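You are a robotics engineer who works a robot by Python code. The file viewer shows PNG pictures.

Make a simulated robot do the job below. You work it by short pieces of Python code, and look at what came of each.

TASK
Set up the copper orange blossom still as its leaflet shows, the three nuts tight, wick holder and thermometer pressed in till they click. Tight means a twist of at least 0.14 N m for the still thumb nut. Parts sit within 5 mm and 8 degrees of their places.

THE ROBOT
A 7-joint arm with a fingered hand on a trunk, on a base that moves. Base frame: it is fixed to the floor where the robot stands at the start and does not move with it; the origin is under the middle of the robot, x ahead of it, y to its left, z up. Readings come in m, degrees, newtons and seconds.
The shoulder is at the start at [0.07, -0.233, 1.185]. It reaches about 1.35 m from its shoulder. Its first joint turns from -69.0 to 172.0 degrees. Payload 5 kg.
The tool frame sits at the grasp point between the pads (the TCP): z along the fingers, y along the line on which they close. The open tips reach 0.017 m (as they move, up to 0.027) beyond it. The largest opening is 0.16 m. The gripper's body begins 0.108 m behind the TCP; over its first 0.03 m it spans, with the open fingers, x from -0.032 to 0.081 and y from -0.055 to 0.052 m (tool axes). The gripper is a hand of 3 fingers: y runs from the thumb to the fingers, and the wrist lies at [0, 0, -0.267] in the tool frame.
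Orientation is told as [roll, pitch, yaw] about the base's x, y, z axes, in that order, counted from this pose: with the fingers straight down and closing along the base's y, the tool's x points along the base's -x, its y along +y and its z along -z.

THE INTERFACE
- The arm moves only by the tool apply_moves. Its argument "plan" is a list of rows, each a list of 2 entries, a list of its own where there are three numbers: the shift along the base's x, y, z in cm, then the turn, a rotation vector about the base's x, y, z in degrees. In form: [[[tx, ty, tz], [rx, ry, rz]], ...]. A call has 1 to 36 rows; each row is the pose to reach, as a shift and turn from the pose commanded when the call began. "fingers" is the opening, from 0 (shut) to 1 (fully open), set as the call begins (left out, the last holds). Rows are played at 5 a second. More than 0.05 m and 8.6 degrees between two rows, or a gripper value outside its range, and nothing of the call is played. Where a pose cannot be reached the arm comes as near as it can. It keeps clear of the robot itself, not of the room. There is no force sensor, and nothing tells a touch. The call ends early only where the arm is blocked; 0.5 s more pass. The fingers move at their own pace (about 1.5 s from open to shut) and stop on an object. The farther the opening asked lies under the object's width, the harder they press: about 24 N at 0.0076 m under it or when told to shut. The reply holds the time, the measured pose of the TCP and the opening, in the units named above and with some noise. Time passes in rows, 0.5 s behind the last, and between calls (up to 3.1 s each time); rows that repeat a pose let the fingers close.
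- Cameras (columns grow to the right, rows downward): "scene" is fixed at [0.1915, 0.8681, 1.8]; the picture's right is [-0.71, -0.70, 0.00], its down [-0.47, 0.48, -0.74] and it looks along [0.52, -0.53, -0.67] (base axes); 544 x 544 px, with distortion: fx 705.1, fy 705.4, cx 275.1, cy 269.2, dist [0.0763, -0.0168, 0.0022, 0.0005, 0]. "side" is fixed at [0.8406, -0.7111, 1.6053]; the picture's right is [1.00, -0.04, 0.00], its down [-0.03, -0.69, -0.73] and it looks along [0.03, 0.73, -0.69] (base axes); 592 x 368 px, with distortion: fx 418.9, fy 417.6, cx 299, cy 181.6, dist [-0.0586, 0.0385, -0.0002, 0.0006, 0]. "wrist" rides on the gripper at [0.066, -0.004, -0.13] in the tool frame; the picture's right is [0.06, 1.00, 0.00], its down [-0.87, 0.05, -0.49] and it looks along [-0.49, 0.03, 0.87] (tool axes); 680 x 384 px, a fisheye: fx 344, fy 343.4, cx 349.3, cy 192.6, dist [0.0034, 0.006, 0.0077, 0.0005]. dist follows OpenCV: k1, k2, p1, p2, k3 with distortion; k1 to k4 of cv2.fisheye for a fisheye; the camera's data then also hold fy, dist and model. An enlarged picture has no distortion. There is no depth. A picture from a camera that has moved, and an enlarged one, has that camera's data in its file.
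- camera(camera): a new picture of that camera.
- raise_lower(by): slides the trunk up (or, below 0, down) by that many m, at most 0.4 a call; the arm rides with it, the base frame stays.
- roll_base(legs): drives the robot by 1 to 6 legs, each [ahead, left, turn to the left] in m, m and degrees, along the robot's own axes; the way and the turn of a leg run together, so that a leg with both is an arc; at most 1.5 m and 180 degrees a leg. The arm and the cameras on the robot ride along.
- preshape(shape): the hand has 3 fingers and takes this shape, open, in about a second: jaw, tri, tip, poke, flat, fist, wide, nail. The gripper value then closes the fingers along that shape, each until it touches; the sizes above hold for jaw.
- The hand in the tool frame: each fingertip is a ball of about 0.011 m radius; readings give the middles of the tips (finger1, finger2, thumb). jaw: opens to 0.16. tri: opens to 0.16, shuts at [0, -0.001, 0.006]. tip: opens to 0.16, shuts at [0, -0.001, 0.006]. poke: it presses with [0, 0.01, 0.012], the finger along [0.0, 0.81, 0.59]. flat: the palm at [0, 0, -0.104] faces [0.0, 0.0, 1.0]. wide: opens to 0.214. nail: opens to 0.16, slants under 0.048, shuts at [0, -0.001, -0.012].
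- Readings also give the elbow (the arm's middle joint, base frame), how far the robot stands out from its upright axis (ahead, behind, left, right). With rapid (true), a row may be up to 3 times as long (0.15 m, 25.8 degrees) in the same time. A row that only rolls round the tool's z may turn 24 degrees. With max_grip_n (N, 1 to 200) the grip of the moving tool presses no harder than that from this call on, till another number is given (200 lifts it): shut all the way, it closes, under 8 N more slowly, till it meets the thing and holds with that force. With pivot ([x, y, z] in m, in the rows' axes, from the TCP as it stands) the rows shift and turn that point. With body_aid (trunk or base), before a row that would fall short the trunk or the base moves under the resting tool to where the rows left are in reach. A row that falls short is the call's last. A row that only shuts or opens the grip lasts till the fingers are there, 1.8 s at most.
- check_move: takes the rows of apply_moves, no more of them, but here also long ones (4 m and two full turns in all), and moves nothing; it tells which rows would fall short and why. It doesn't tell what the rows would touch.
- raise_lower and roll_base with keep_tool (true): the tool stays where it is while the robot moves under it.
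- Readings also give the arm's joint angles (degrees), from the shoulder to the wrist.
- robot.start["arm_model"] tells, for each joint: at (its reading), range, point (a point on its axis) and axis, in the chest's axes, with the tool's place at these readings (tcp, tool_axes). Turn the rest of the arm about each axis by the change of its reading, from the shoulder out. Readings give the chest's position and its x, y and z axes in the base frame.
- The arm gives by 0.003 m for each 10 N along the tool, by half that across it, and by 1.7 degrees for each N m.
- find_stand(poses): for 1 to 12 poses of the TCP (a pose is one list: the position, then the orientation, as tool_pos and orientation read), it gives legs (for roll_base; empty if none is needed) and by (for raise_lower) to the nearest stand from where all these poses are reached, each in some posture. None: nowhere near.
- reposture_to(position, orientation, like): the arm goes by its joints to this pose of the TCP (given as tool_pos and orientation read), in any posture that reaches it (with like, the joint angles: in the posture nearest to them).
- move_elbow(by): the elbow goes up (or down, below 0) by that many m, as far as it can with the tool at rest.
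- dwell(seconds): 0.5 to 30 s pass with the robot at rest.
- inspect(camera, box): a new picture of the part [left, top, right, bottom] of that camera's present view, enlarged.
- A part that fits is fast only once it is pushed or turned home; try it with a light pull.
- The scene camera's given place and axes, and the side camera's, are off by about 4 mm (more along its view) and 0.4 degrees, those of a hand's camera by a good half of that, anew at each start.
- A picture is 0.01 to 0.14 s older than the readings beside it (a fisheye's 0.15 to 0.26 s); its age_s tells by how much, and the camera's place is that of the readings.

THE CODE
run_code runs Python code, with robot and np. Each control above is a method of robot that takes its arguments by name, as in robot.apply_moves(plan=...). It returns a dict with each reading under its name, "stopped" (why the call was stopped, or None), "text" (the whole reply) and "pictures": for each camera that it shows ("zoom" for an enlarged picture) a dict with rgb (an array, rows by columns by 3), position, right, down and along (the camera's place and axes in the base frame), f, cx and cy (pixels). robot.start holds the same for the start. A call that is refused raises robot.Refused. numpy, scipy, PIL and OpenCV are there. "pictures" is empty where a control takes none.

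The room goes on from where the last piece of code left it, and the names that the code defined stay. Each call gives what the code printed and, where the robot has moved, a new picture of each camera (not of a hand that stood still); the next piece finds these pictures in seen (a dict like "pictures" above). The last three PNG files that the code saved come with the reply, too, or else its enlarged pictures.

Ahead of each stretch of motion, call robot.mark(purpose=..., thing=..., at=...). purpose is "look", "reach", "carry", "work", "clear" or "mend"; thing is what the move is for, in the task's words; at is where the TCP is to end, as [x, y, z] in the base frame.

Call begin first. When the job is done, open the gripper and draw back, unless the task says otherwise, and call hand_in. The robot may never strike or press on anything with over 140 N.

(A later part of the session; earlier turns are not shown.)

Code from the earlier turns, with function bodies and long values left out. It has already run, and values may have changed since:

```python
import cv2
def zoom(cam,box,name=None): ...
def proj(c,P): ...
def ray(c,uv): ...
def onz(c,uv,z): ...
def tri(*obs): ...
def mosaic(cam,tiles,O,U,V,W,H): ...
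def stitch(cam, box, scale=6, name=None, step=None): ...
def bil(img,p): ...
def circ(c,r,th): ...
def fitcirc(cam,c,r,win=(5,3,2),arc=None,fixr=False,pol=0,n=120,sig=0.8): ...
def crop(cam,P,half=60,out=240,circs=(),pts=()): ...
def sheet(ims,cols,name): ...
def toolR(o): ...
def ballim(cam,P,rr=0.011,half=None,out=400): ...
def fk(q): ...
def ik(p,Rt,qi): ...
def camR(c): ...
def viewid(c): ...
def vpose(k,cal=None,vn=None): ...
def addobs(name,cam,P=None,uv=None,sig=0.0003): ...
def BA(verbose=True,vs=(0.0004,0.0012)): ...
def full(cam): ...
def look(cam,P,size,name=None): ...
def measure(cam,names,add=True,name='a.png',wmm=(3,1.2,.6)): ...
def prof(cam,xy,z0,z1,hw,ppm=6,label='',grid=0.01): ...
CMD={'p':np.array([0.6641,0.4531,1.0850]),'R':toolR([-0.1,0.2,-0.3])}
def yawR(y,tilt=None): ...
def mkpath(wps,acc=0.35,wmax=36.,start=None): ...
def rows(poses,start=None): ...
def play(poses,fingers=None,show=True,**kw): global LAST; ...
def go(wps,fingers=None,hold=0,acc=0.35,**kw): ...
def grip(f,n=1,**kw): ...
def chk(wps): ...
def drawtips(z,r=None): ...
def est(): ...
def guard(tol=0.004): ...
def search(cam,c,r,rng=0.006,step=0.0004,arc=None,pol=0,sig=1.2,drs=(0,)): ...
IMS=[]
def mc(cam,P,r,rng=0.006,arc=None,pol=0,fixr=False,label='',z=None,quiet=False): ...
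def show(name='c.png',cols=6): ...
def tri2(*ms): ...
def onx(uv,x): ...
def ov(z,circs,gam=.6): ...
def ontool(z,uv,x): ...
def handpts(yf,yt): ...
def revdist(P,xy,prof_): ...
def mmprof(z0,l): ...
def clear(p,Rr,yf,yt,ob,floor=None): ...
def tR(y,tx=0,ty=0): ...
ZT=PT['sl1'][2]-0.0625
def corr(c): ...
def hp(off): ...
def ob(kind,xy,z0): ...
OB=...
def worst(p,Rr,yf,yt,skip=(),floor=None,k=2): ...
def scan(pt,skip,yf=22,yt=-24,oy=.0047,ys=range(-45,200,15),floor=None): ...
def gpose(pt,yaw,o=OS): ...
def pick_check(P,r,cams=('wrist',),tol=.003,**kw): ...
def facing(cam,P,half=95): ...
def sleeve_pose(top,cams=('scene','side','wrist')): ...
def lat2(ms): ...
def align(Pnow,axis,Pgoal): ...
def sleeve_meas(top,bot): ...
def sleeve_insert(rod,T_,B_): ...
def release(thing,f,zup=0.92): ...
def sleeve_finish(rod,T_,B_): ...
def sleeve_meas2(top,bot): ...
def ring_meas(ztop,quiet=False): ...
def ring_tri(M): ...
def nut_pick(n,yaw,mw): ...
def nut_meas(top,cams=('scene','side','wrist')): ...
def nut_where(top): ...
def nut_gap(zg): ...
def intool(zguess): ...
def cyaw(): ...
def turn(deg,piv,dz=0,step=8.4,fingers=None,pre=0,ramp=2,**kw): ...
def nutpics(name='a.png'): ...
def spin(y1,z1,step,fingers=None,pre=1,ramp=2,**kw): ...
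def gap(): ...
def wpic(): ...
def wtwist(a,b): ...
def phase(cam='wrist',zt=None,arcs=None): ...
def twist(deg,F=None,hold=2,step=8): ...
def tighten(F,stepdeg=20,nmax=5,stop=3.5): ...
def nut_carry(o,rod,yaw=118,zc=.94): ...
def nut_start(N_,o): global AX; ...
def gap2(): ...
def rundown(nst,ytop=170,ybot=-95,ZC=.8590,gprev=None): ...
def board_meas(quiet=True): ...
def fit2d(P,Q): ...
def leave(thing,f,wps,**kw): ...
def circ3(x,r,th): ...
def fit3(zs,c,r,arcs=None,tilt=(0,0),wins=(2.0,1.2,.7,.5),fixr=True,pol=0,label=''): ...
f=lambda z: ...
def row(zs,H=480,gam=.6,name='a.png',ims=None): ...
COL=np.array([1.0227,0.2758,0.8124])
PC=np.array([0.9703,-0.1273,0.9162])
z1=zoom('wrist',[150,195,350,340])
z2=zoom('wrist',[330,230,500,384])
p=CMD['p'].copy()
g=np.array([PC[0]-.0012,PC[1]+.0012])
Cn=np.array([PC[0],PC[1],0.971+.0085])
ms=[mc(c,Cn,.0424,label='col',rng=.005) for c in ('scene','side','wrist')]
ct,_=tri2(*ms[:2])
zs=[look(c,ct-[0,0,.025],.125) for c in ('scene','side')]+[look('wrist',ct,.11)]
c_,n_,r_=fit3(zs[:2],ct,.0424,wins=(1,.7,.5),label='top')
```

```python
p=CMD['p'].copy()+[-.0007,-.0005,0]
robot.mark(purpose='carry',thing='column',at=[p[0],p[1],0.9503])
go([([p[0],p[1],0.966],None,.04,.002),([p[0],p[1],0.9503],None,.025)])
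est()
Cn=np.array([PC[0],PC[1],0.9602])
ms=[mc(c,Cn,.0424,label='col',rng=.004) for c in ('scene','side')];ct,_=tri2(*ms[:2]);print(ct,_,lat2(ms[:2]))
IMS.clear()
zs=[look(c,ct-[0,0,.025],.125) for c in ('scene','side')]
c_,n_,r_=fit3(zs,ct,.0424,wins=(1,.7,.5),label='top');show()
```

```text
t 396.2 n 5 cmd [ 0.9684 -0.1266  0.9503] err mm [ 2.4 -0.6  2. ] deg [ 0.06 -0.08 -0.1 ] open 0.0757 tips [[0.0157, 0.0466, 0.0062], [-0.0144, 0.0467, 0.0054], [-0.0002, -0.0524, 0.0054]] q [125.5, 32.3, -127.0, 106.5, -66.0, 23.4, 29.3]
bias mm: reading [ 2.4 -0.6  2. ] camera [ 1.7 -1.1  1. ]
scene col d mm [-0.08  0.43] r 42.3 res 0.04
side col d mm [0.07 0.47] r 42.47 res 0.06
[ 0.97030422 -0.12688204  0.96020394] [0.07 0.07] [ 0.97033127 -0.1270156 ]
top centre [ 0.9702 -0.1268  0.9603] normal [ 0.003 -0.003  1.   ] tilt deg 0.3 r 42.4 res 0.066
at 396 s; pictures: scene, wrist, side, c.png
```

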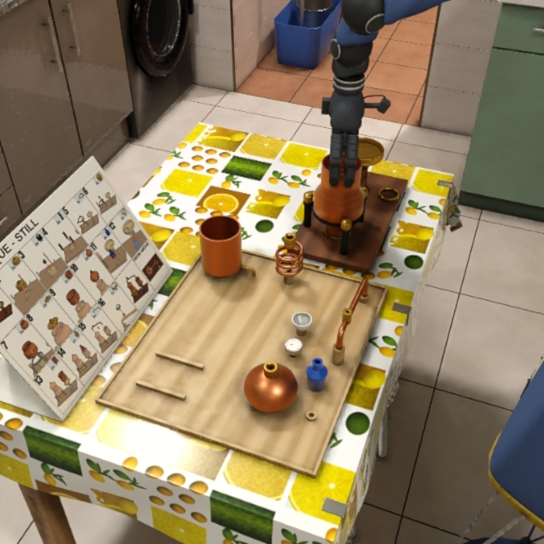

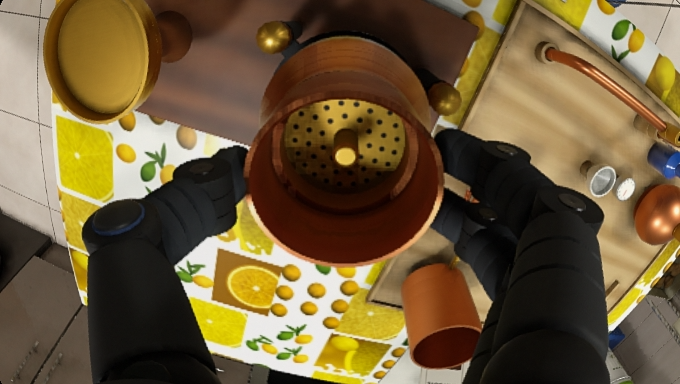

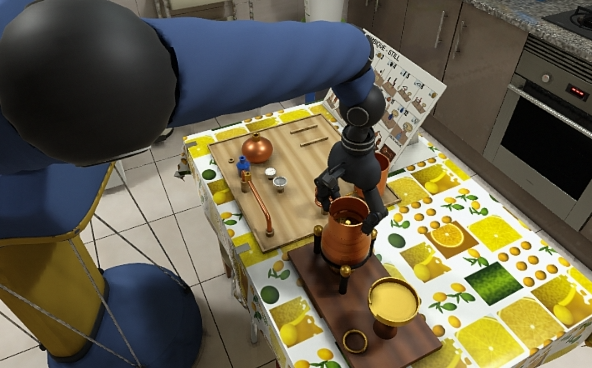

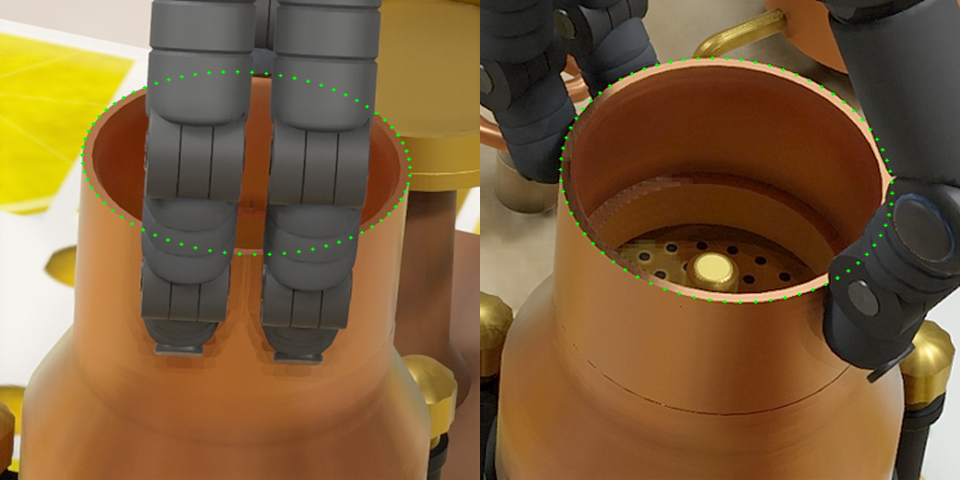

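```python
CC=np.array([0.9702,-0.1269,0.9603])
HEL=np.array([0.7541,0.3015,0.8427])
scan([HEL[0],HEL[1],.785],('helmet',),yf=71,yt=-73,oy=0,ys=range(0,100,10),floor=ZT)
print(worst([HEL[0],HEL[1],.7905],yawR(45),56,-60,k=2),worst([HEL[0],HEL[1],.7905],yawR(45),71,-73,k=3))
z=look('scene',HEL-[0,0,.045],.125)
zb=ZT
im=ov(z,[(np.array([HEL[0],HEL[1],zb+h]),r) for r,h in ((.037,0),(.0425,.012),(.0485,.032),(.0119,.0864))],.5)
row(None,900,ims=[im])
```

```text
0 [('bottle', 7.8), ('floor', 14.2)]
10 [('thermo', 13.8), ('floor', 14.2)]
20 [('thermo', 9.6), ('floor', 14.2)]
30 [('thermo', 11.6), ('floor', 14.2)]
40 [('floor', 14.2), ('thermo', 18.9)]
50 [('floor', 14.2), ('thermo', 29.5)]
60 [('floor', 14.2), ('thermo', 41.6)]
70 [('floor', 14.2), ('thermo', 54.2)]
80 [('floor', 14.2), ('bottle', 54.6)]
90 [('floor', 14.2), ('bottle', 42.6)]
[('helmet', -1.2), ('thermo', 32.1)] [('helmet', 13.4), ('thermo', 23.9), ('bottle', 63.2)]
at 396 s; pictures: a.png
```

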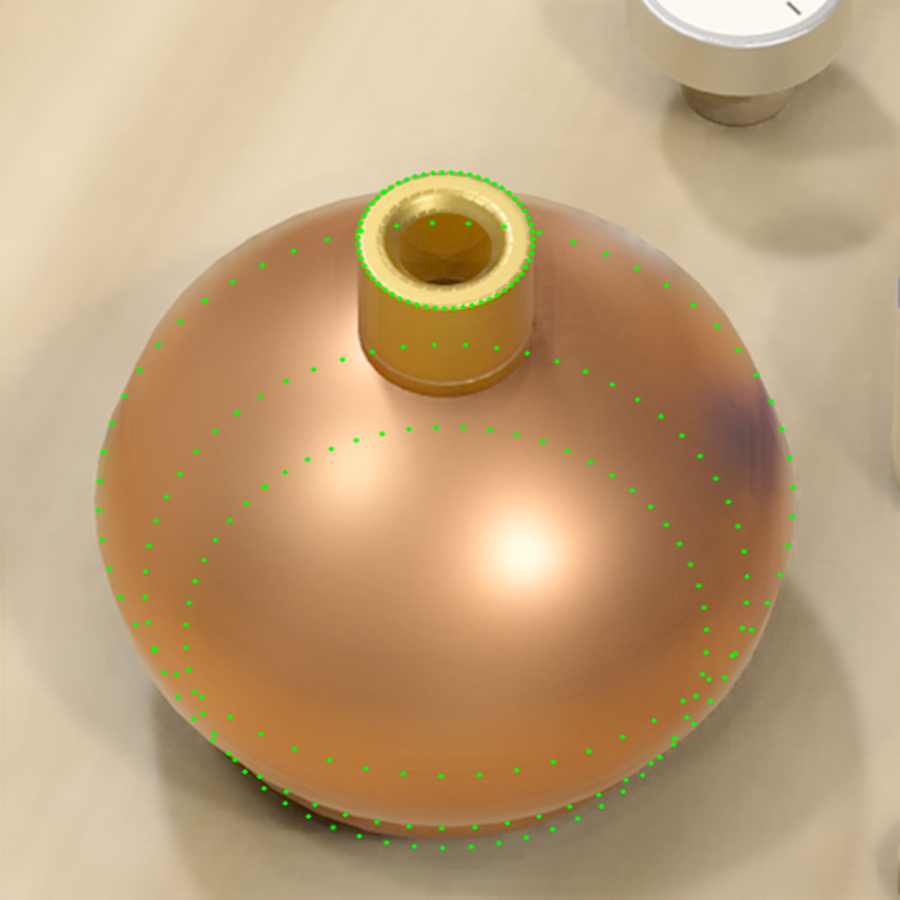

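```python
p=CMD['p'].copy()
release('column',.66,0.995)
YH=48
robot.mark(purpose='reach',thing='helmet',at=[HEL[0],HEL[1],0.7895])
go([([p[0],p[1],1.005],None,.15,.02),([0.90,0.01,1.005],42,.25,.1),([HEL[0]-.001,HEL[1],0.92],YH,.25,.04),([HEL[0]-.001,HEL[1],0.83],None,.14)],fingers=.77,max_grip_n=18)
est()
ms=[mc(c,HEL,.0119,label='hel',rng=.004) for c in ('scene','side','wrist')]
ms=[mc(c,CC,.0398,label='col in',rng=.002) for c in ('scene','side')];print(tri2(*ms),lat2(ms))
ms=[mc(c,CC,.0424,label='col',rng=.002) for c in ('scene','side')];print(tri2(*ms),lat2(ms))
show()
```

```text
t 397.5 n 1 cmd [ 0.9684 -0.1266  0.9503] err mm [ 2.9 -0.7 -0.7] deg [ 0.   0.  -0.1] open 0.1031 tips [[0.0154, 0.063, 0.0074], [-0.0147, 0.0632, 0.0064], [-0.0002, -0.065, 0.0049]] q [125.4, 32.3, -127.1, 106.6, -66.0, 23.4, 29.3]
t 402.3 n 18 cmd [0.7531 0.3015 0.83  ] err mm [ 1.  -0.8 -0.6] deg [ 0.21  0.08 -0.1 ] open 0.1228 tips [[0.0152, 0.0726, 0.0067], [-0.0144, 0.0715, 0.0058], [-0.0003, -0.0727, 0.0052]] q [113.6, -5.2, -112.7, 110.5, -58.9, 13.4, 66.7]
bias mm: reading [ 1.  -0.8 -0.6] camera [ 2.1 -1.4 -0.3]
scene hel d mm [0.47 0.56] r 12.25 res 0.1
side hel d mm [ 0.17 -0.01] r 12.0 res 0.07
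wrist hel d mm [-0.17  0.9 ] r 11.67 res 0.07
scene col in d mm [-0.16 -0.03] r 39.66 res 0.1
side col in d mm [0.14 0.06] r 39.8 res 0.05
(array([ 0.97020412, -0.12694642,  0.96031283]), array([0.14, 0.14])) [ 0.97025691 -0.12720711]
scene col d mm [1.6  1.67] r 41.98 res 0.18
side col d mm [0.14 0.2 ] r 42.47 res 0.04
(array([ 0.97122741, -0.12564983,  0.95978898]), array([0.83, 0.83])) [ 0.97091569 -0.12411696]
at 402 s; pictures: scene, wrist, side, c.png
```

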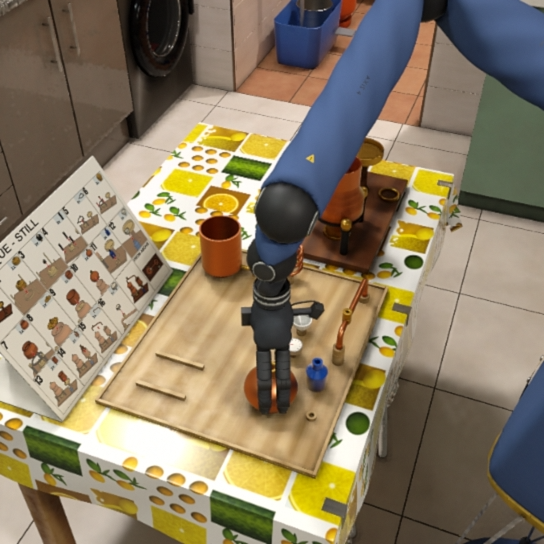

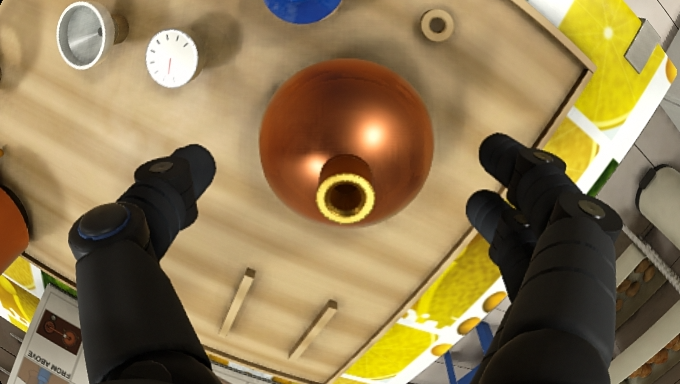

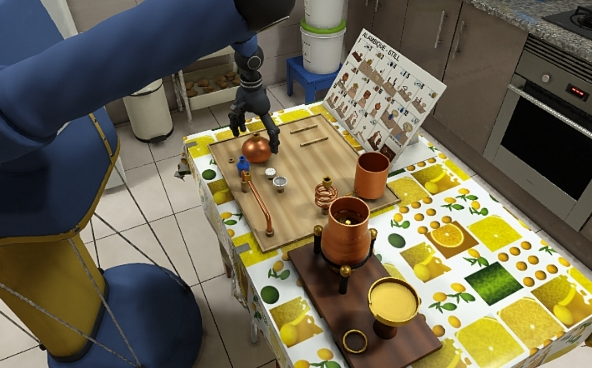

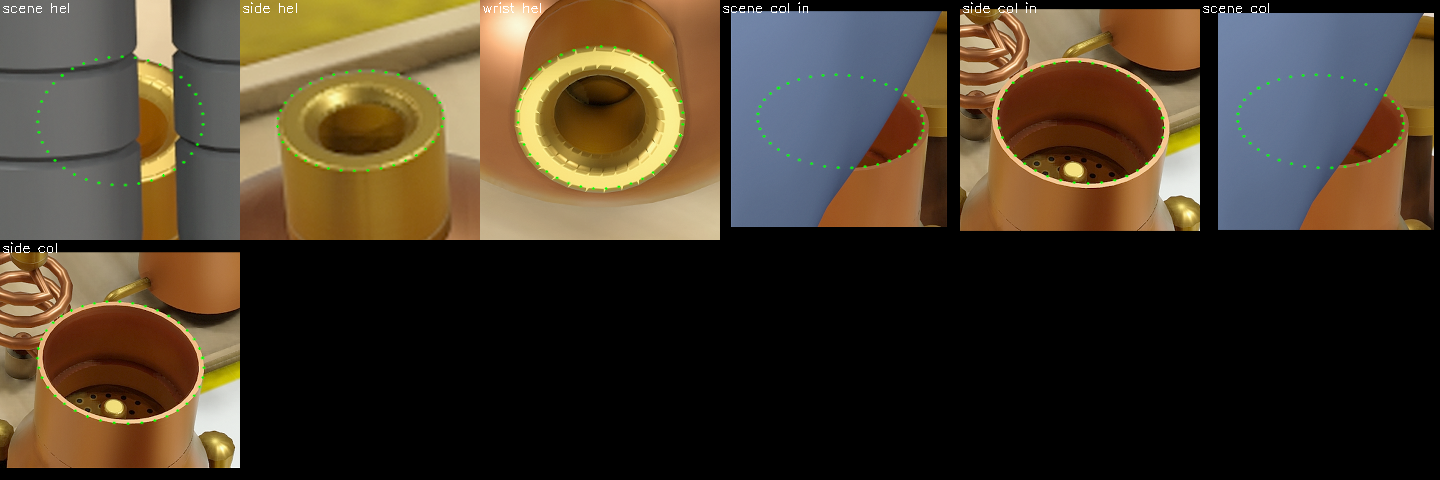

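```python
g=np.array([0.7530,0.3030,0.7897])
robot.mark(purpose='reach',thing='helmet',at=g.tolist())
go([(g,None,.08)])
guard()
pick_check(np.array([0.7539,0.3024,HEL[2]]),.0119)
grip(0,max_grip_n=18)
est()
ms=[mc(c,HEL,.0119,label='hel',rng=.004) for c in ('side','wrist')]
show()
```

```text
t 403.5 n 4 cmd [0.753  0.303  0.7897] err mm [ 2.1 -1.3 -0.2] deg [ 0.14  0.01 -0.1 ] open 0.1228 tips [[0.0152, 0.0726, 0.0067], [-0.0144, 0.0715, 0.0058], [-0.0003, -0.0727, 0.0052]] q [110.4, -6.3, -114.7, 109.4, -58.3, 10.4, 66.1]
wrist check d mm [-1.39 -0.76] r 11.85 res 0.02
t 405.4 n 1 cmd [0.753  0.303  0.7897] err mm [ 2.2 -1.4 -0.2] deg [ 0.14  0.01 -0.1 ] open 0.0892 tips [[0.0151, 0.0527, 0.0072], [-0.0146, 0.0528, 0.0059], [-0.0002, -0.0575, 0.0048]] q [110.4, -6.3, -114.8, 109.4, -58.3, 10.3, 66.1]
bias mm: reading [ 2.2 -1.4 -0.2] camera [ 1.5 -1.7 -1.7]
side hel d mm [ 0.5  -0.36] r 11.92 res 0.07
wrist hel d mm [-0.18  0.45] r 11.78 res 0.06
at 405 s; pictures: scene, wrist, side, c.png
```

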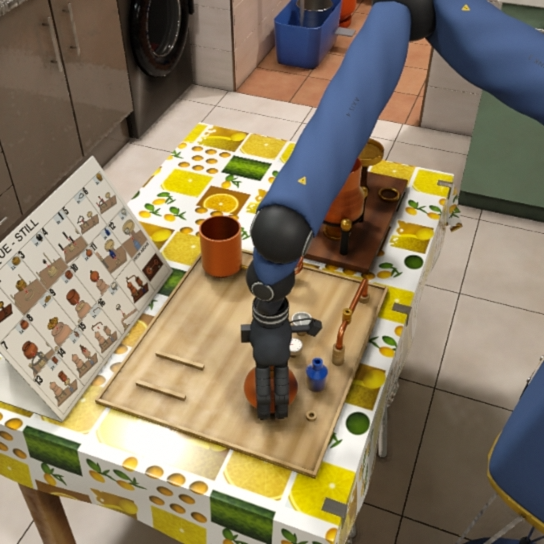

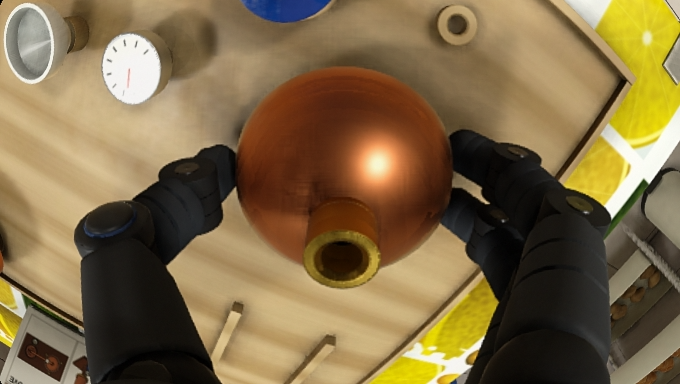

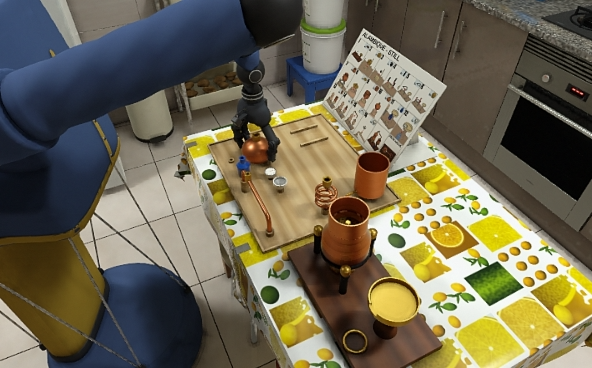

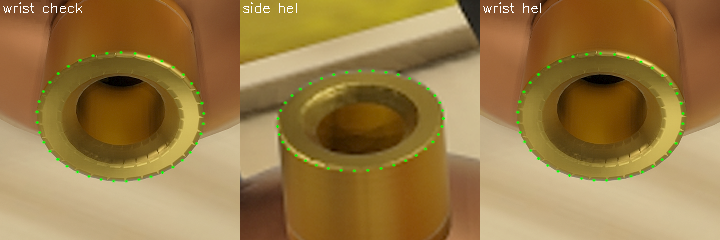

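```python
OB.pop('helmet')
CC=np.array([0.9703,-0.1269,0.9603])
p=CMD['p'].copy()
g=np.array([CC[0]-.0022,CC[1]+.0016])
robot.mark(purpose='carry',thing='helmet',at=[g[0],g[1],0.981])
go([([p[0],p[1],0.97],None,.17,.08),([g[0],g[1],1.03],None,.22,.02),([g[0],g[1],1.001],None,.07)])
est()
Hn=np.array([CC[0],CC[1],1.001+.053])
ms=[mc(c,Hn,.0119,label='hel',rng=.005) for c in ('scene','side','wrist')];ht,_=tri2(*ms[:2]);print(ht,_,lat2(ms[:2]))
show()
zs=[look(c,Hn-[0,0,.055],.14) for c in ('scene','side')]
row(zs,900)
```

```text
t 410.1 n 21 cmd [ 0.9681 -0.1253  1.001 ] err mm [ 2.2 -0.7  1.2] deg [ 0.21  0.08 -0.1 ] open 0.0878 tips [[0.0154, 0.0539, 0.0064], [-0.0146, 0.0528, 0.0059], [-0.0003, -0.0573, 0.0051]] q [129.5, 31.8, -127.0, 105.8, -67.5, 27.5, 20.5]
bias mm: reading [ 2.2 -0.7  1.2] camera [ 1.7 -0.3 -1.1]
scene hel d mm [-1.15  0.05] r 11.58 res 0.03
side hel d mm [-0.64 -0.36] r 11.7 res 0.07
wrist hel d mm [-1.16  1.34] r 11.84 res 0.05
[ 0.96956493 -0.12717472  1.05380253] [0.15 0.15] [ 0.96962092 -0.12744798]
at 410 s; pictures: scene, wrist, side, c.png, a.png
```

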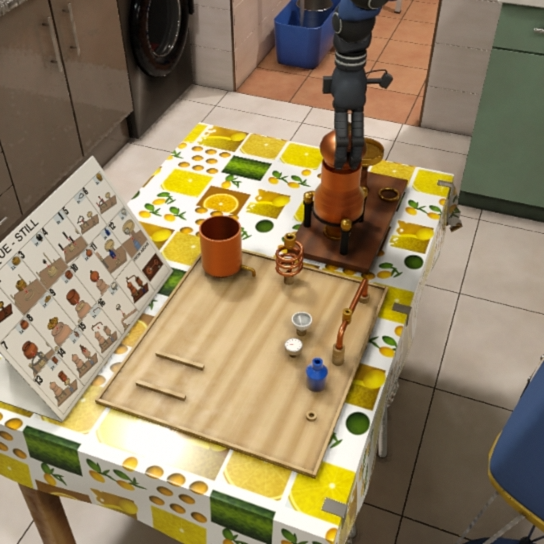

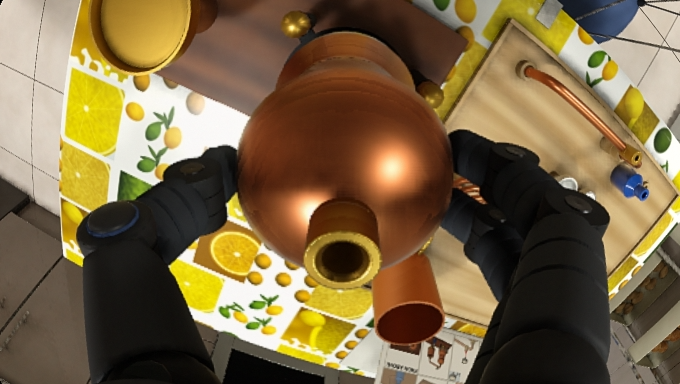

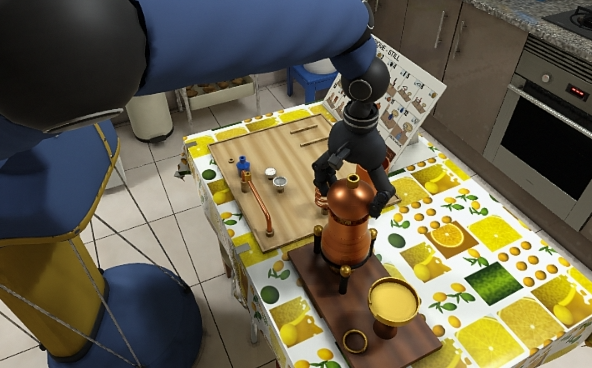

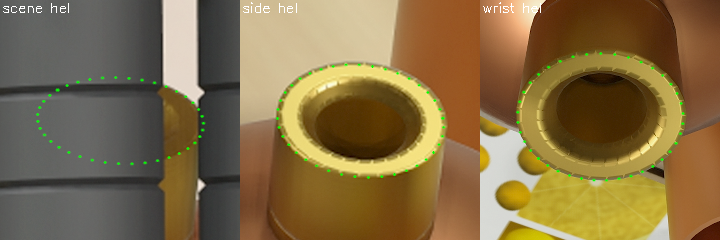

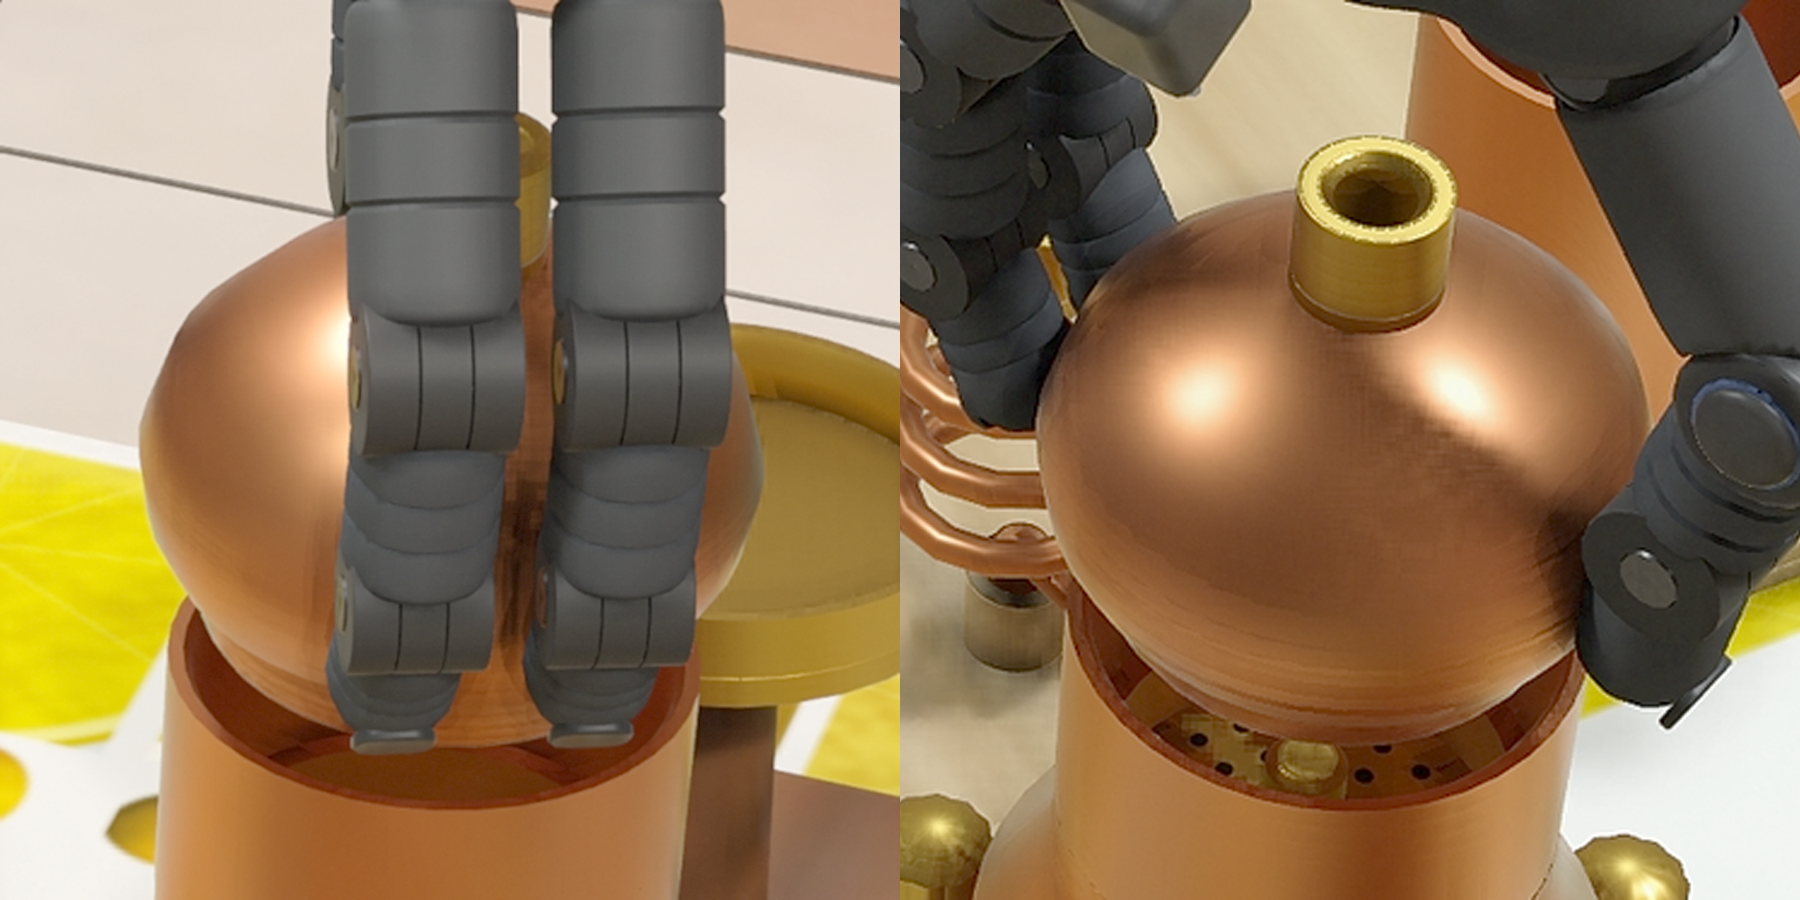

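```python
p=CMD['p'].copy()+[.0004,.0003,0]
robot.mark(purpose='carry',thing='helmet',at=[p[0],p[1],0.9803])
go([([p[0],p[1],0.996],None,.04,.002),([p[0],p[1],0.9803],None,.025)])
est()
Hn=np.array([CC[0],CC[1],1.0347])
ms=[mc(c,Hn,.0119,label='hel',rng=.004) for c in ('scene','side','wrist')];ht,_=tri2(*ms[:2]);print(ht,_,lat2(ms[:2]))
show()
zs=[look(c,Hn-[0,0,.055],.14) for c in ('scene','side')]
row(zs,700)
```

```text
t 411.3 n 5 cmd [ 0.9685 -0.125   0.9803] err mm [ 1.5 -1.1  0.6] deg [ 0.21  0.08 -0.1 ] open 0.0878 tips [[0.015, 0.0519, 0.0056], [-0.0146, 0.0528, 0.0059], [-0.0002, -0.0579, 0.0048]] q [128.0, 32.0, -127.0, 106.2, -66.9, 25.9, 21.1]
bias mm: reading [ 1.5 -1.1  0.6] camera [ 0.9 -0.5 -0.8]
scene hel d mm [-2.42  4.42] r 12.57 res 0.06
side hel d mm [-0.52  1.12] r 11.55 res 0.08
wrist hel d mm [-1.39  0.69] r 11.61 res 0.06
[ 0.96981466 -0.1245024   1.03322238] [0.33 0.33] [ 0.96993566 -0.12509117]
at 411 s; pictures: scene, wrist, side, c.png, a.png
```

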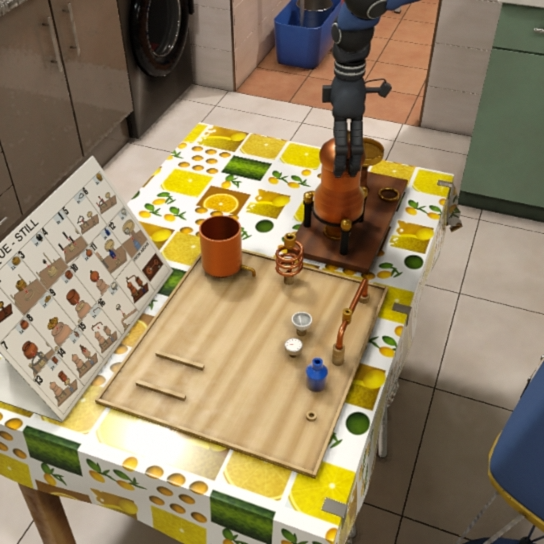

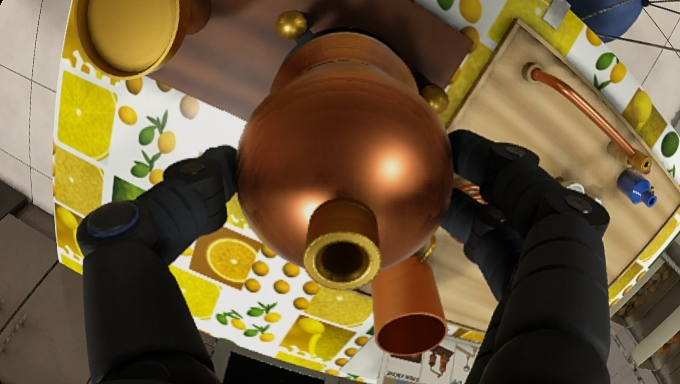

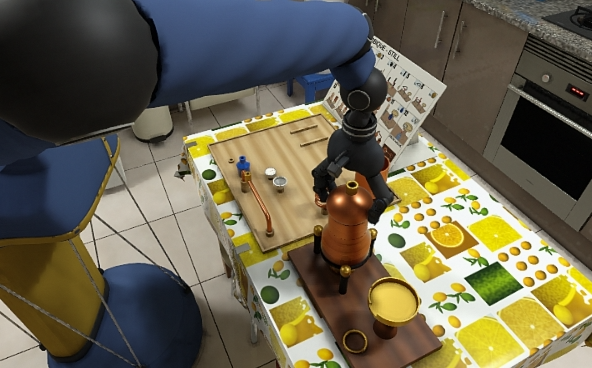

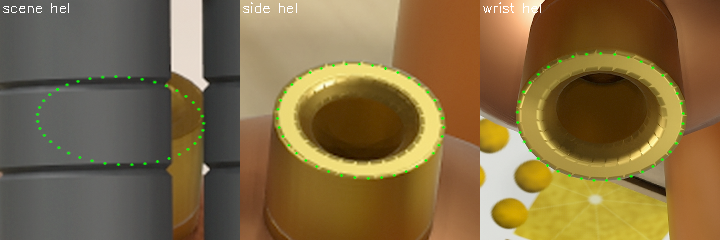

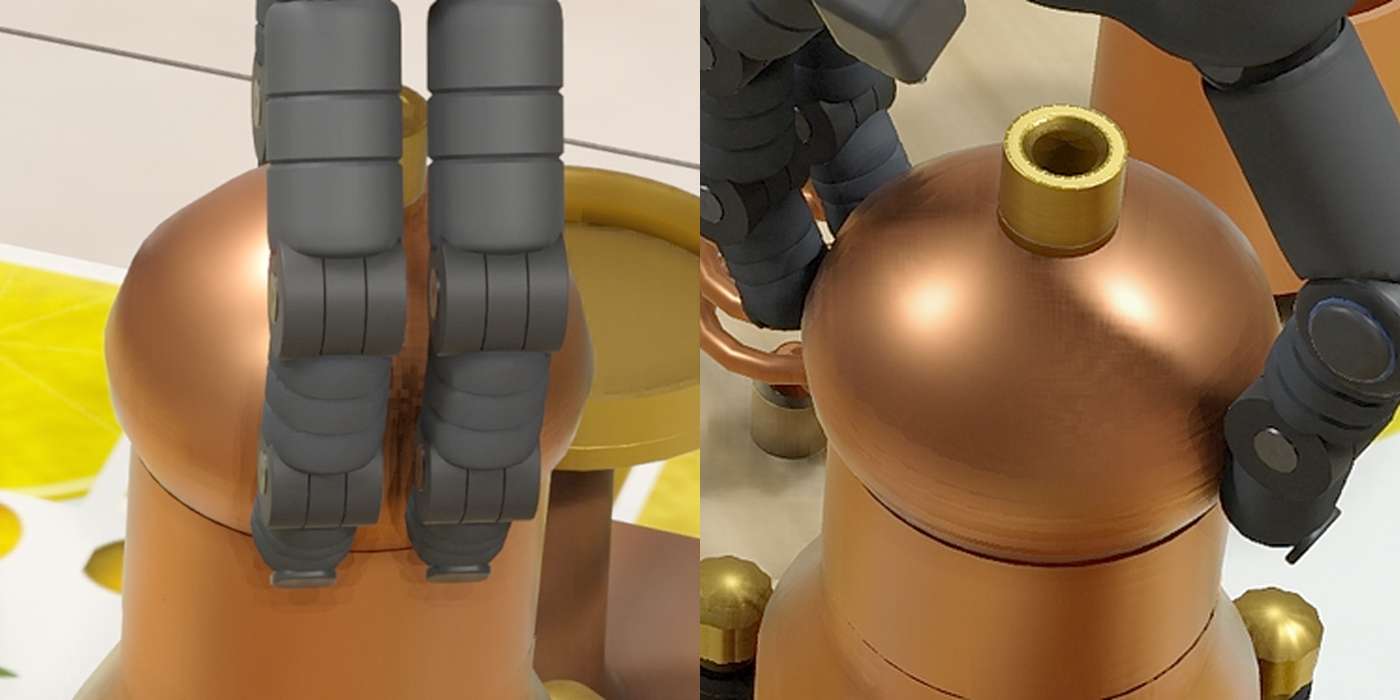

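```python
OB['still']=(np.array([0.9703,-0.1272]),[(0,.832),(.058,.8321),(.058,.838),(.055,.85),(.055,.878),(.0427,.9),(.0427,.96),(.0485,.981),(.045,.995),(.034,1.008),(.012,1.018),(.012,1.035),(0,1.03501)])
BOT=np.array([0.716,0.221,0.8208]);BS=np.array([0.9725,-0.3234,0.7779])
ms=[mc(c,BOT,.0094,label='bottle',rng=.004) for c in ('scene','side')];print(tri2(*ms),lat2(ms))
m=mc('side',BS,.0249,label='seat',rng=.002)
m=mc('side',BS-[0,0,.002],.021,label='seat in',rng=.001)
show()
print('tray');scan([BOT[0],BOT[1],.787],('bottle',),yf=37,yt=-39,oy=.001,ys=range(20,100,10),floor=ZT)
print('seat');scan([BS[0],BS[1],.8007],(),yf=37,yt=-39,oy=.001,ys=range(0,55,5),floor=.778)
zs=[look(c,BOT-[0,0,.03],.09) for c in ('scene','side')]+[look('side',BS,.07)]
row(zs,600)
```

```text
scene bottle d mm [-0.51  0.26] r 9.46 res 0.04
side bottle d mm [-0.24 -0.08] r 9.41 res 0.05
(array([0.71567341, 0.22112913, 0.82058899]), array([0.06, 0.06])) [0.71576194 0.2209271 ]
side seat d mm [-0.09 -0.  ] r 24.88 res 0.05
side seat in d mm [ 0.43 -0.3 ] r 21.0 res 0.12
tray
20 [('pipe0', -3.7), ('pipe1', -1.1)]
30 [('pipe0', 8.2), ('pipe1', 10.0)]
40 [('floor', 16.2), ('pipe0', 18.7)]
50 [('floor', 16.2), ('thermo', 20.3)]
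60 [('thermo', 16.0), ('floor', 16.2)]
70 [('thermo', 13.7), ('floor', 16.2)]
80 [('thermo', 13.8), ('floor', 16.2)]
90 [('floor', 16.2), ('thermo', 16.3)]
seat
0 [('stand', -3.1), ('floor', 8.2)]
5 [('stand', 1.6), ('floor', 8.2)]
10 [('stand', 6.3), ('floor', 8.2)]
15 [('floor', 8.2), ('stand', 10.6)]
20 [('floor', 8.2), ('stand', 14.3)]
25 [('floor', 8.2), ('stand', 18.0)]
30 [('floor', 8.2), ('stand', 21.7)]
35 [('floor', 8.2), ('stand', 18.5)]
40 [('floor', 8.2), ('stand', 14.9)]
45 [('floor', 8.2), ('stand', 10.8)]
50 [('stand', 6.3), ('floor', 8.2)]
at 411 s; pictures: c.png, a.png
```

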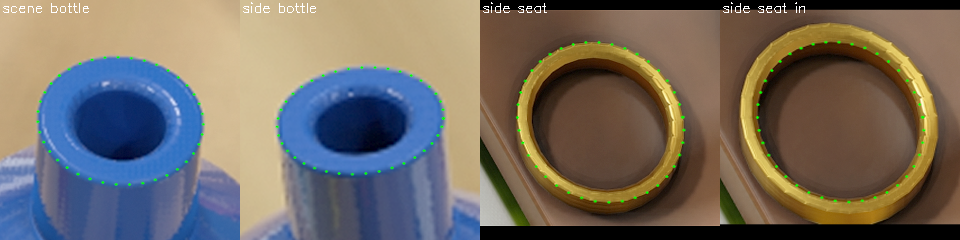

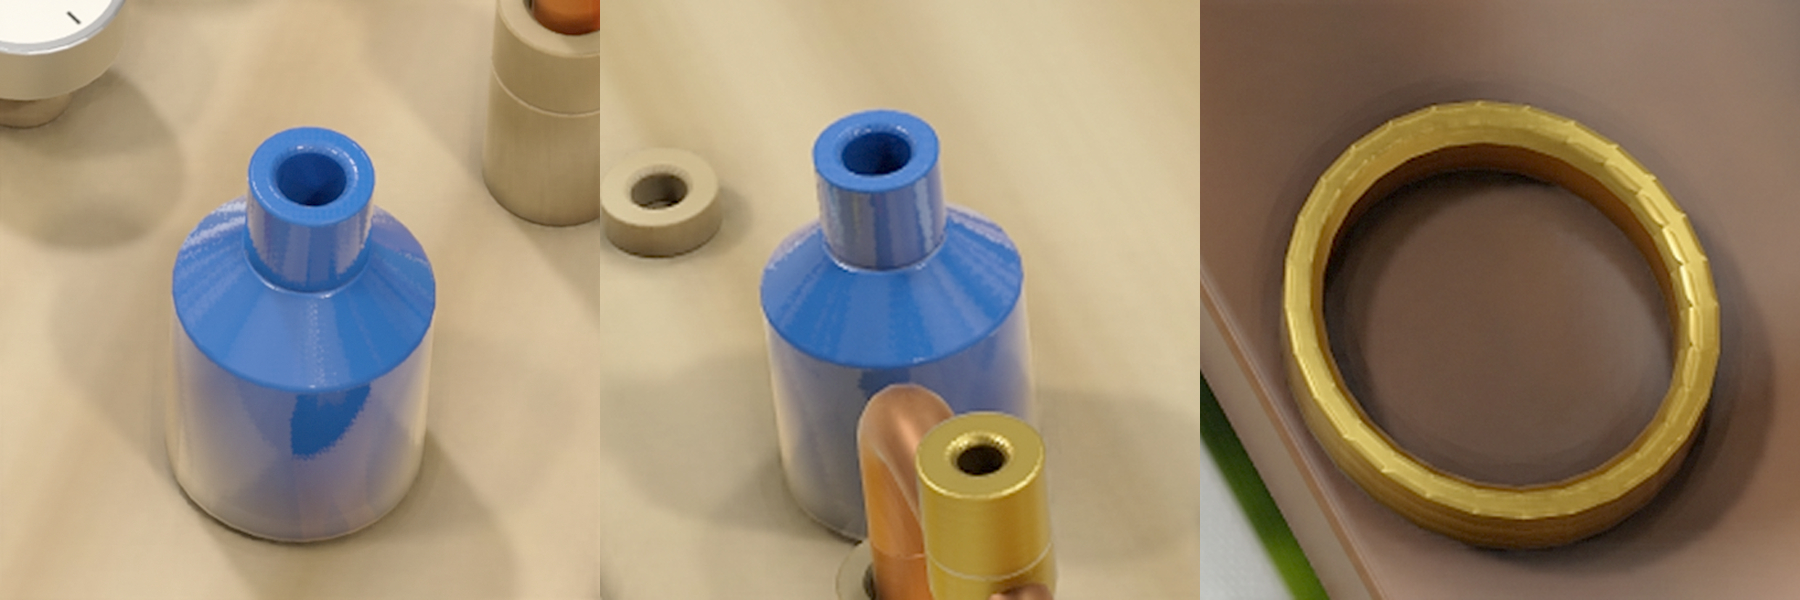

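```python
BODY=np.array([[0,-25,-125,35],[0,25,-125,35],[0,0,-160,45],[0,0,-200,42],[0,0,-240,48],[0,0,-280,55],[66,-4,-130,20]],float)
def pathclear(poses,yf,yt,held=(),skip=(),k=3):
    h=np.vstack([handpts(yf,yt),BODY]+([np.array(held,float)] if len(held) else []));o={}
    ps=[(CMD['p'],CMD['R'])]+list(poses)
    for (p0,R0),(p1,R1) in zip(ps[:-1],ps[1:]):
        for t in (.33,.67,1):
            P=p0+(p1-p0)*t+h[:,:3]/1e3@R1.T
            for a,(xy,pr) in OB.items():
                if a in skip: continue
                d=float((revdist(P,xy,pr)*1e3-h[:,3]).min());o[a]=min(o.get(a,1e9),d)
    r=[(a,round(d,1)) for a,d in sorted(o.items(),key=lambda x:x[1])[:k]];print('path clearance',r);return r[0][1]
p=CMD['p'].copy()
release('helmet',.73,1.065)
go([([p[0],p[1],1.065],None,.16)])
BOT=np.array([0.7157,0.2210,0.8206]);YB=45
gB=gpose([BOT[0]-.001,BOT[1]+.0007,.787],YB,np.array([0,.0012,.0055]))
robot.mark(purpose='reach',thing='bottle',at=gB.tolist())
w=[([0.88,0.0,1.065],46,.25,.08),([gB[0],gB[1],0.93],YB,.25,.05),([gB[0],gB[1],0.84],None,.14)]
assert pathclear(mkpath(w),66,-68)>5
go(w,fingers=.36,max_grip_n=12)
est()
ms=[mc(c,BOT,.0094,label='bottle',rng=.004) for c in ('scene','side','wrist')]
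Hn=np.array([CC[0],CC[1],1.0347])
ms=[mc(c,Hn,.0119,label='hel',rng=.004) for c in ('scene','side')];print(tri2(*ms),lat2(ms))
show()
```

```text
t 412.7 n 1 cmd [ 0.9685 -0.125   0.9803] err mm [ 1.7 -1.3  0.1] deg [ 0.21  0.08 -0.1 ] open 0.1162 tips [[0.0154, 0.0678, 0.0074], [-0.0151, 0.0682, 0.0075], [0.0005, -0.0703, 0.0055]] q [127.9, 32.0, -127.1, 106.2, -66.8, 25.8, 21.0]
t 414.0 n 5 cmd [ 0.9685 -0.125   1.065 ] err mm [ 1.5 -0.9  0.4] deg [ 0.28  0.01 -0.1 ] open 0.1163 tips [[0.0158, 0.0685, 0.007], [-0.0151, 0.0682, 0.0075], [0.0005, -0.0703, 0.0055]] q [133.7, 31.1, -126.2, 103.8, -70.6, 32.5, 18.4]
path clearance [('still', 10.0), ('pipe0', 27.4), ('pipe1', 30.4)]
t 417.5 n 16 cmd [0.7155 0.2209 0.84  ] err mm [ 0.7 -1.3  0.7] deg [0.21 0.35 0.3 ] open 0.0579 tips [[0.0148, 0.0385, 0.0067], [-0.0155, 0.0384, 0.0067], [0.0005, -0.0404, 0.0048]] q [115.2, 1.8, -112.5, 122.0, -58.7, 10.6, 72.6]
bias mm: reading [ 0.7 -1.3  0.7] camera [ 2.1 -1.5  0.9]
scene bottle d mm [-0.41  0.14] r 9.3 res 0.12
side bottle d mm [0.02 0.17] r 9.41 res 0.05
wrist bottle d mm [-0.7  -0.92] r 9.01 res 0.12
scene hel d mm [3.94 3.01] r 11.54 res 0.18
side hel d mm [-0.87  0.2 ] r 11.6 res 0.08
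(array([ 0.97184435, -0.12405301,  1.03394997]), array([2.39, 2.39])) [ 0.97095707 -0.11976163]
at 417 s; pictures: scene, wrist, side, c.png
```

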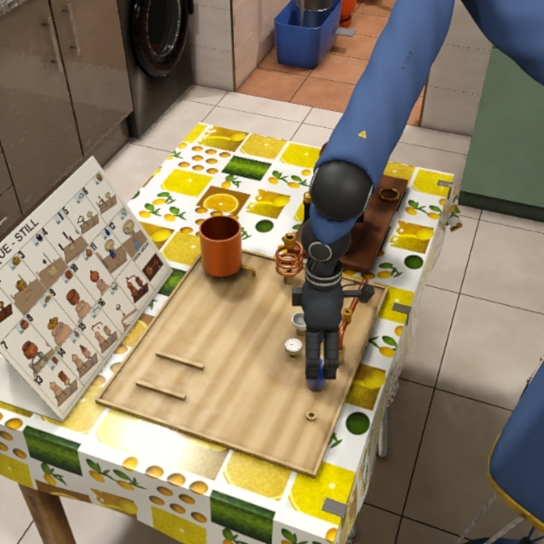

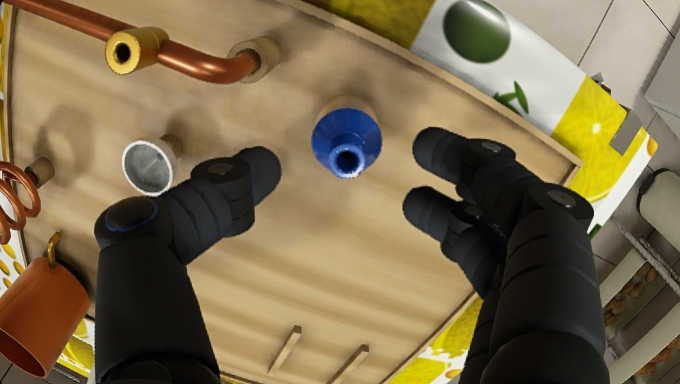

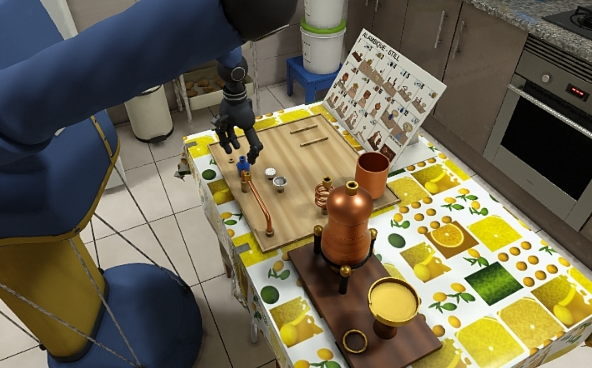

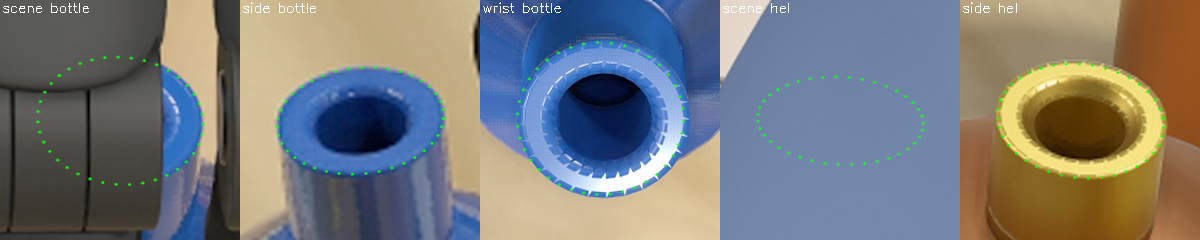

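```python
g=np.array([0.7149,0.2195,0.7925])
robot.mark(purpose='reach',thing='bottle',at=g.tolist())
w=[(g,None,.08)]
assert pathclear(mkpath(w),38.5,-40.5)>5
go(w)
guard()
pick_check(np.array([0.7145,0.2201,BOT[2]]),.0092)
grip(0,max_grip_n=12)
est()
ms=[mc(c,BOT,.0094,label='bottle',rng=.004) for c in ('side','wrist')]
show()
```

```text
path clearance [('bottle', 9.7), ('pipe0', 21.4), ('thermo', 24.1)]
t 418.8 n 5 cmd [0.7149 0.2195 0.7925] err mm [ 1.8 -2.5  0.2] deg [0.14 0.28 0.2 ] open 0.0579 tips [[0.0148, 0.0385, 0.0067], [-0.0155, 0.0384, 0.0067], [0.0005, -0.0404, 0.0048]] q [111.7, 0.6, -115.8, 121.2, -57.4, 6.2, 71.9]
wrist check d mm [1.19 1.97] r 9.12 res 0.06
t 420.3 n 1 cmd [0.7149 0.2195 0.7925] err mm [ 1.6 -2.3  0.1] deg [0.14 0.28 0.4 ] open 0.0307 tips [[0.0152, 0.0242, 0.0061], [-0.0147, 0.0273, 0.0077], [-0.0003, -0.0287, 0.0052]] q [111.7, 0.6, -115.7, 121.2, -57.4, 6.2, 71.9]
bias mm: reading [ 1.6 -2.3  0.1] camera [ 2.2 -2.7  0.5]
side bottle d mm [ 0.52 -0.47] r 9.46 res 0.07
wrist bottle d mm [0.5  0.26] r 9.45 res 0.02
at 420 s; pictures: scene, wrist, side, c.png
```

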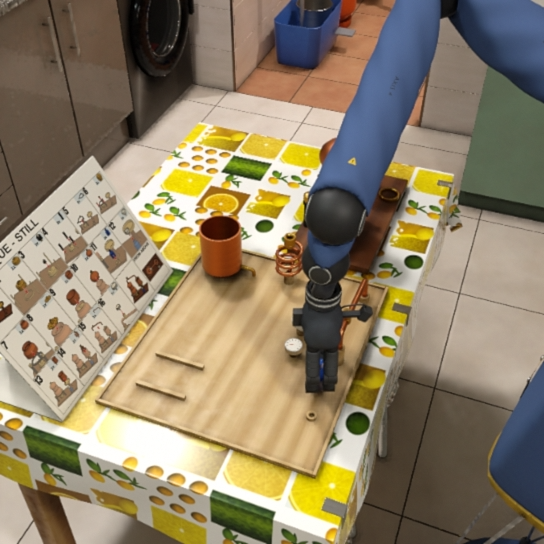

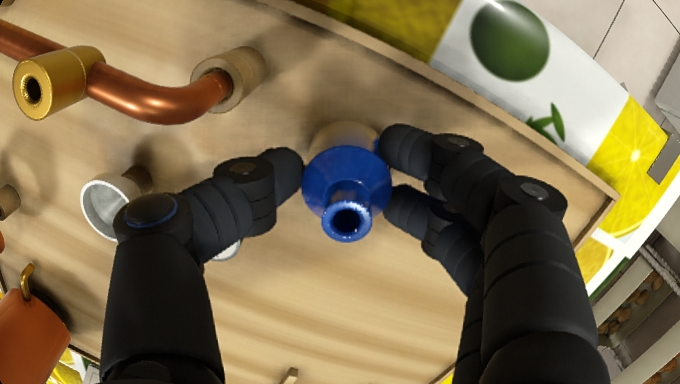

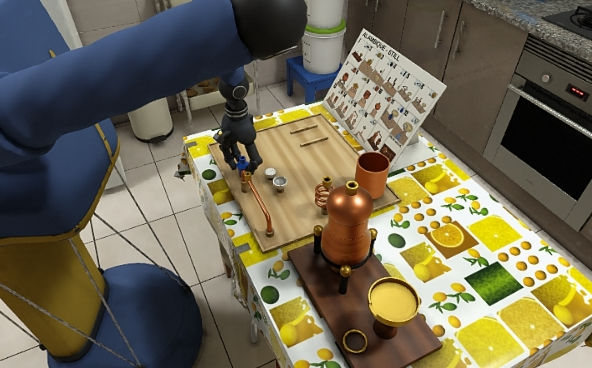

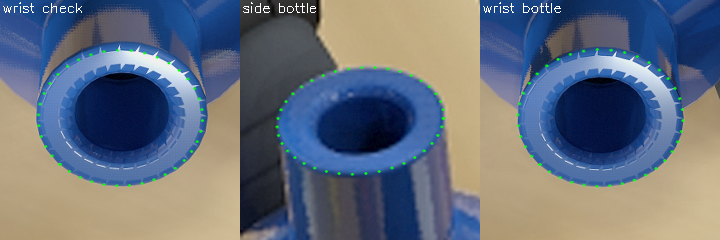

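```python
OB.pop('bottle')
p=CMD['p'].copy();offB=CMD['R'].T@(np.array([0.7162,0.2213,0.8206])-p);print(offB)
heldB=[[0,1,26,20],[0,1,10,20],[0,1,-20,10]]
g=BS-yawR(29)@offB;g=np.array([g[0]-.0012,g[1]+.001,0.8205])
out=np.array([np.cos(np.radians(203)),np.sin(np.radians(203)),0])
robot.mark(purpose='carry',thing='bottle',at=[g[0],g[1],0.8062])
w=[([p[0],p[1],0.925],None,.16,.06),([0.81,-0.17,0.925],33,.25,.12),([*(g+out*.03)[:2],0.90],29,.2,.04),([*(g+out*.006)[:2],0.835],None,.1,.01),(g,None,.05)]
assert pathclear(mkpath(w),26,-29,heldB)>8
chk(w)
go(w)
est()
Bn=hp(offB)
ms=[mc(c,Bn,.0094,label='bottle',rng=.005) for c in ('scene','side','wrist')];print(Bn,tri2(*ms[1:]))
m=mc('wrist',BS,.0249,label='seat',rng=.004)
show()
zs=[look(c,BS+[0,0,.03],.12) for c in ('scene','side','wrist')]
row(zs,640)
```

```text
[-0.00219203  0.00035355 -0.0281    ]
path clearance [('pipe0', 22.2), ('pipe4', 24.0), ('pipe1', 25.9)]
every row is in reach
fingertips at the last pose, as now bent (base frame): [[0.946, -0.311, 0.815], [0.971, -0.294, 0.814], [0.984, -0.349, 0.816]]
t 426.1 n 25 cmd [ 0.9696 -0.3238  0.8205] err mm [-0.2 -0.5 -0.3] deg [ 0.05 -0.09  0.3 ] open 0.0297 tips [[0.0153, 0.0225, 0.0048], [-0.0151, 0.0272, 0.0063], [-0.0002, -0.0275, 0.0055]] q [114.9, 49.4, -127.4, 102.8, -69.0, 11.2, 20.8]
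bias mm: reading [-0.2 -0.5 -0.3] camera [ 2.3  0.3 -1.4]
scene bottle d mm [-2.02  4.85] r 9.72 res 0.12
side bottle d mm [-1.23  1.63] r 9.41 res 0.07
wrist bottle d mm [-0.04  1.95] r 9.61 res 0.03
[ 0.9713 -0.3224  0.8486] (array([ 0.96979256, -0.32161496,  0.85083722]), array([0.3, 0.3]))
wrist seat d mm [ 1.67 -0.52] r 25.07 res 0.06
at 426 s; pictures: scene, wrist, side, c.png, a.png
```

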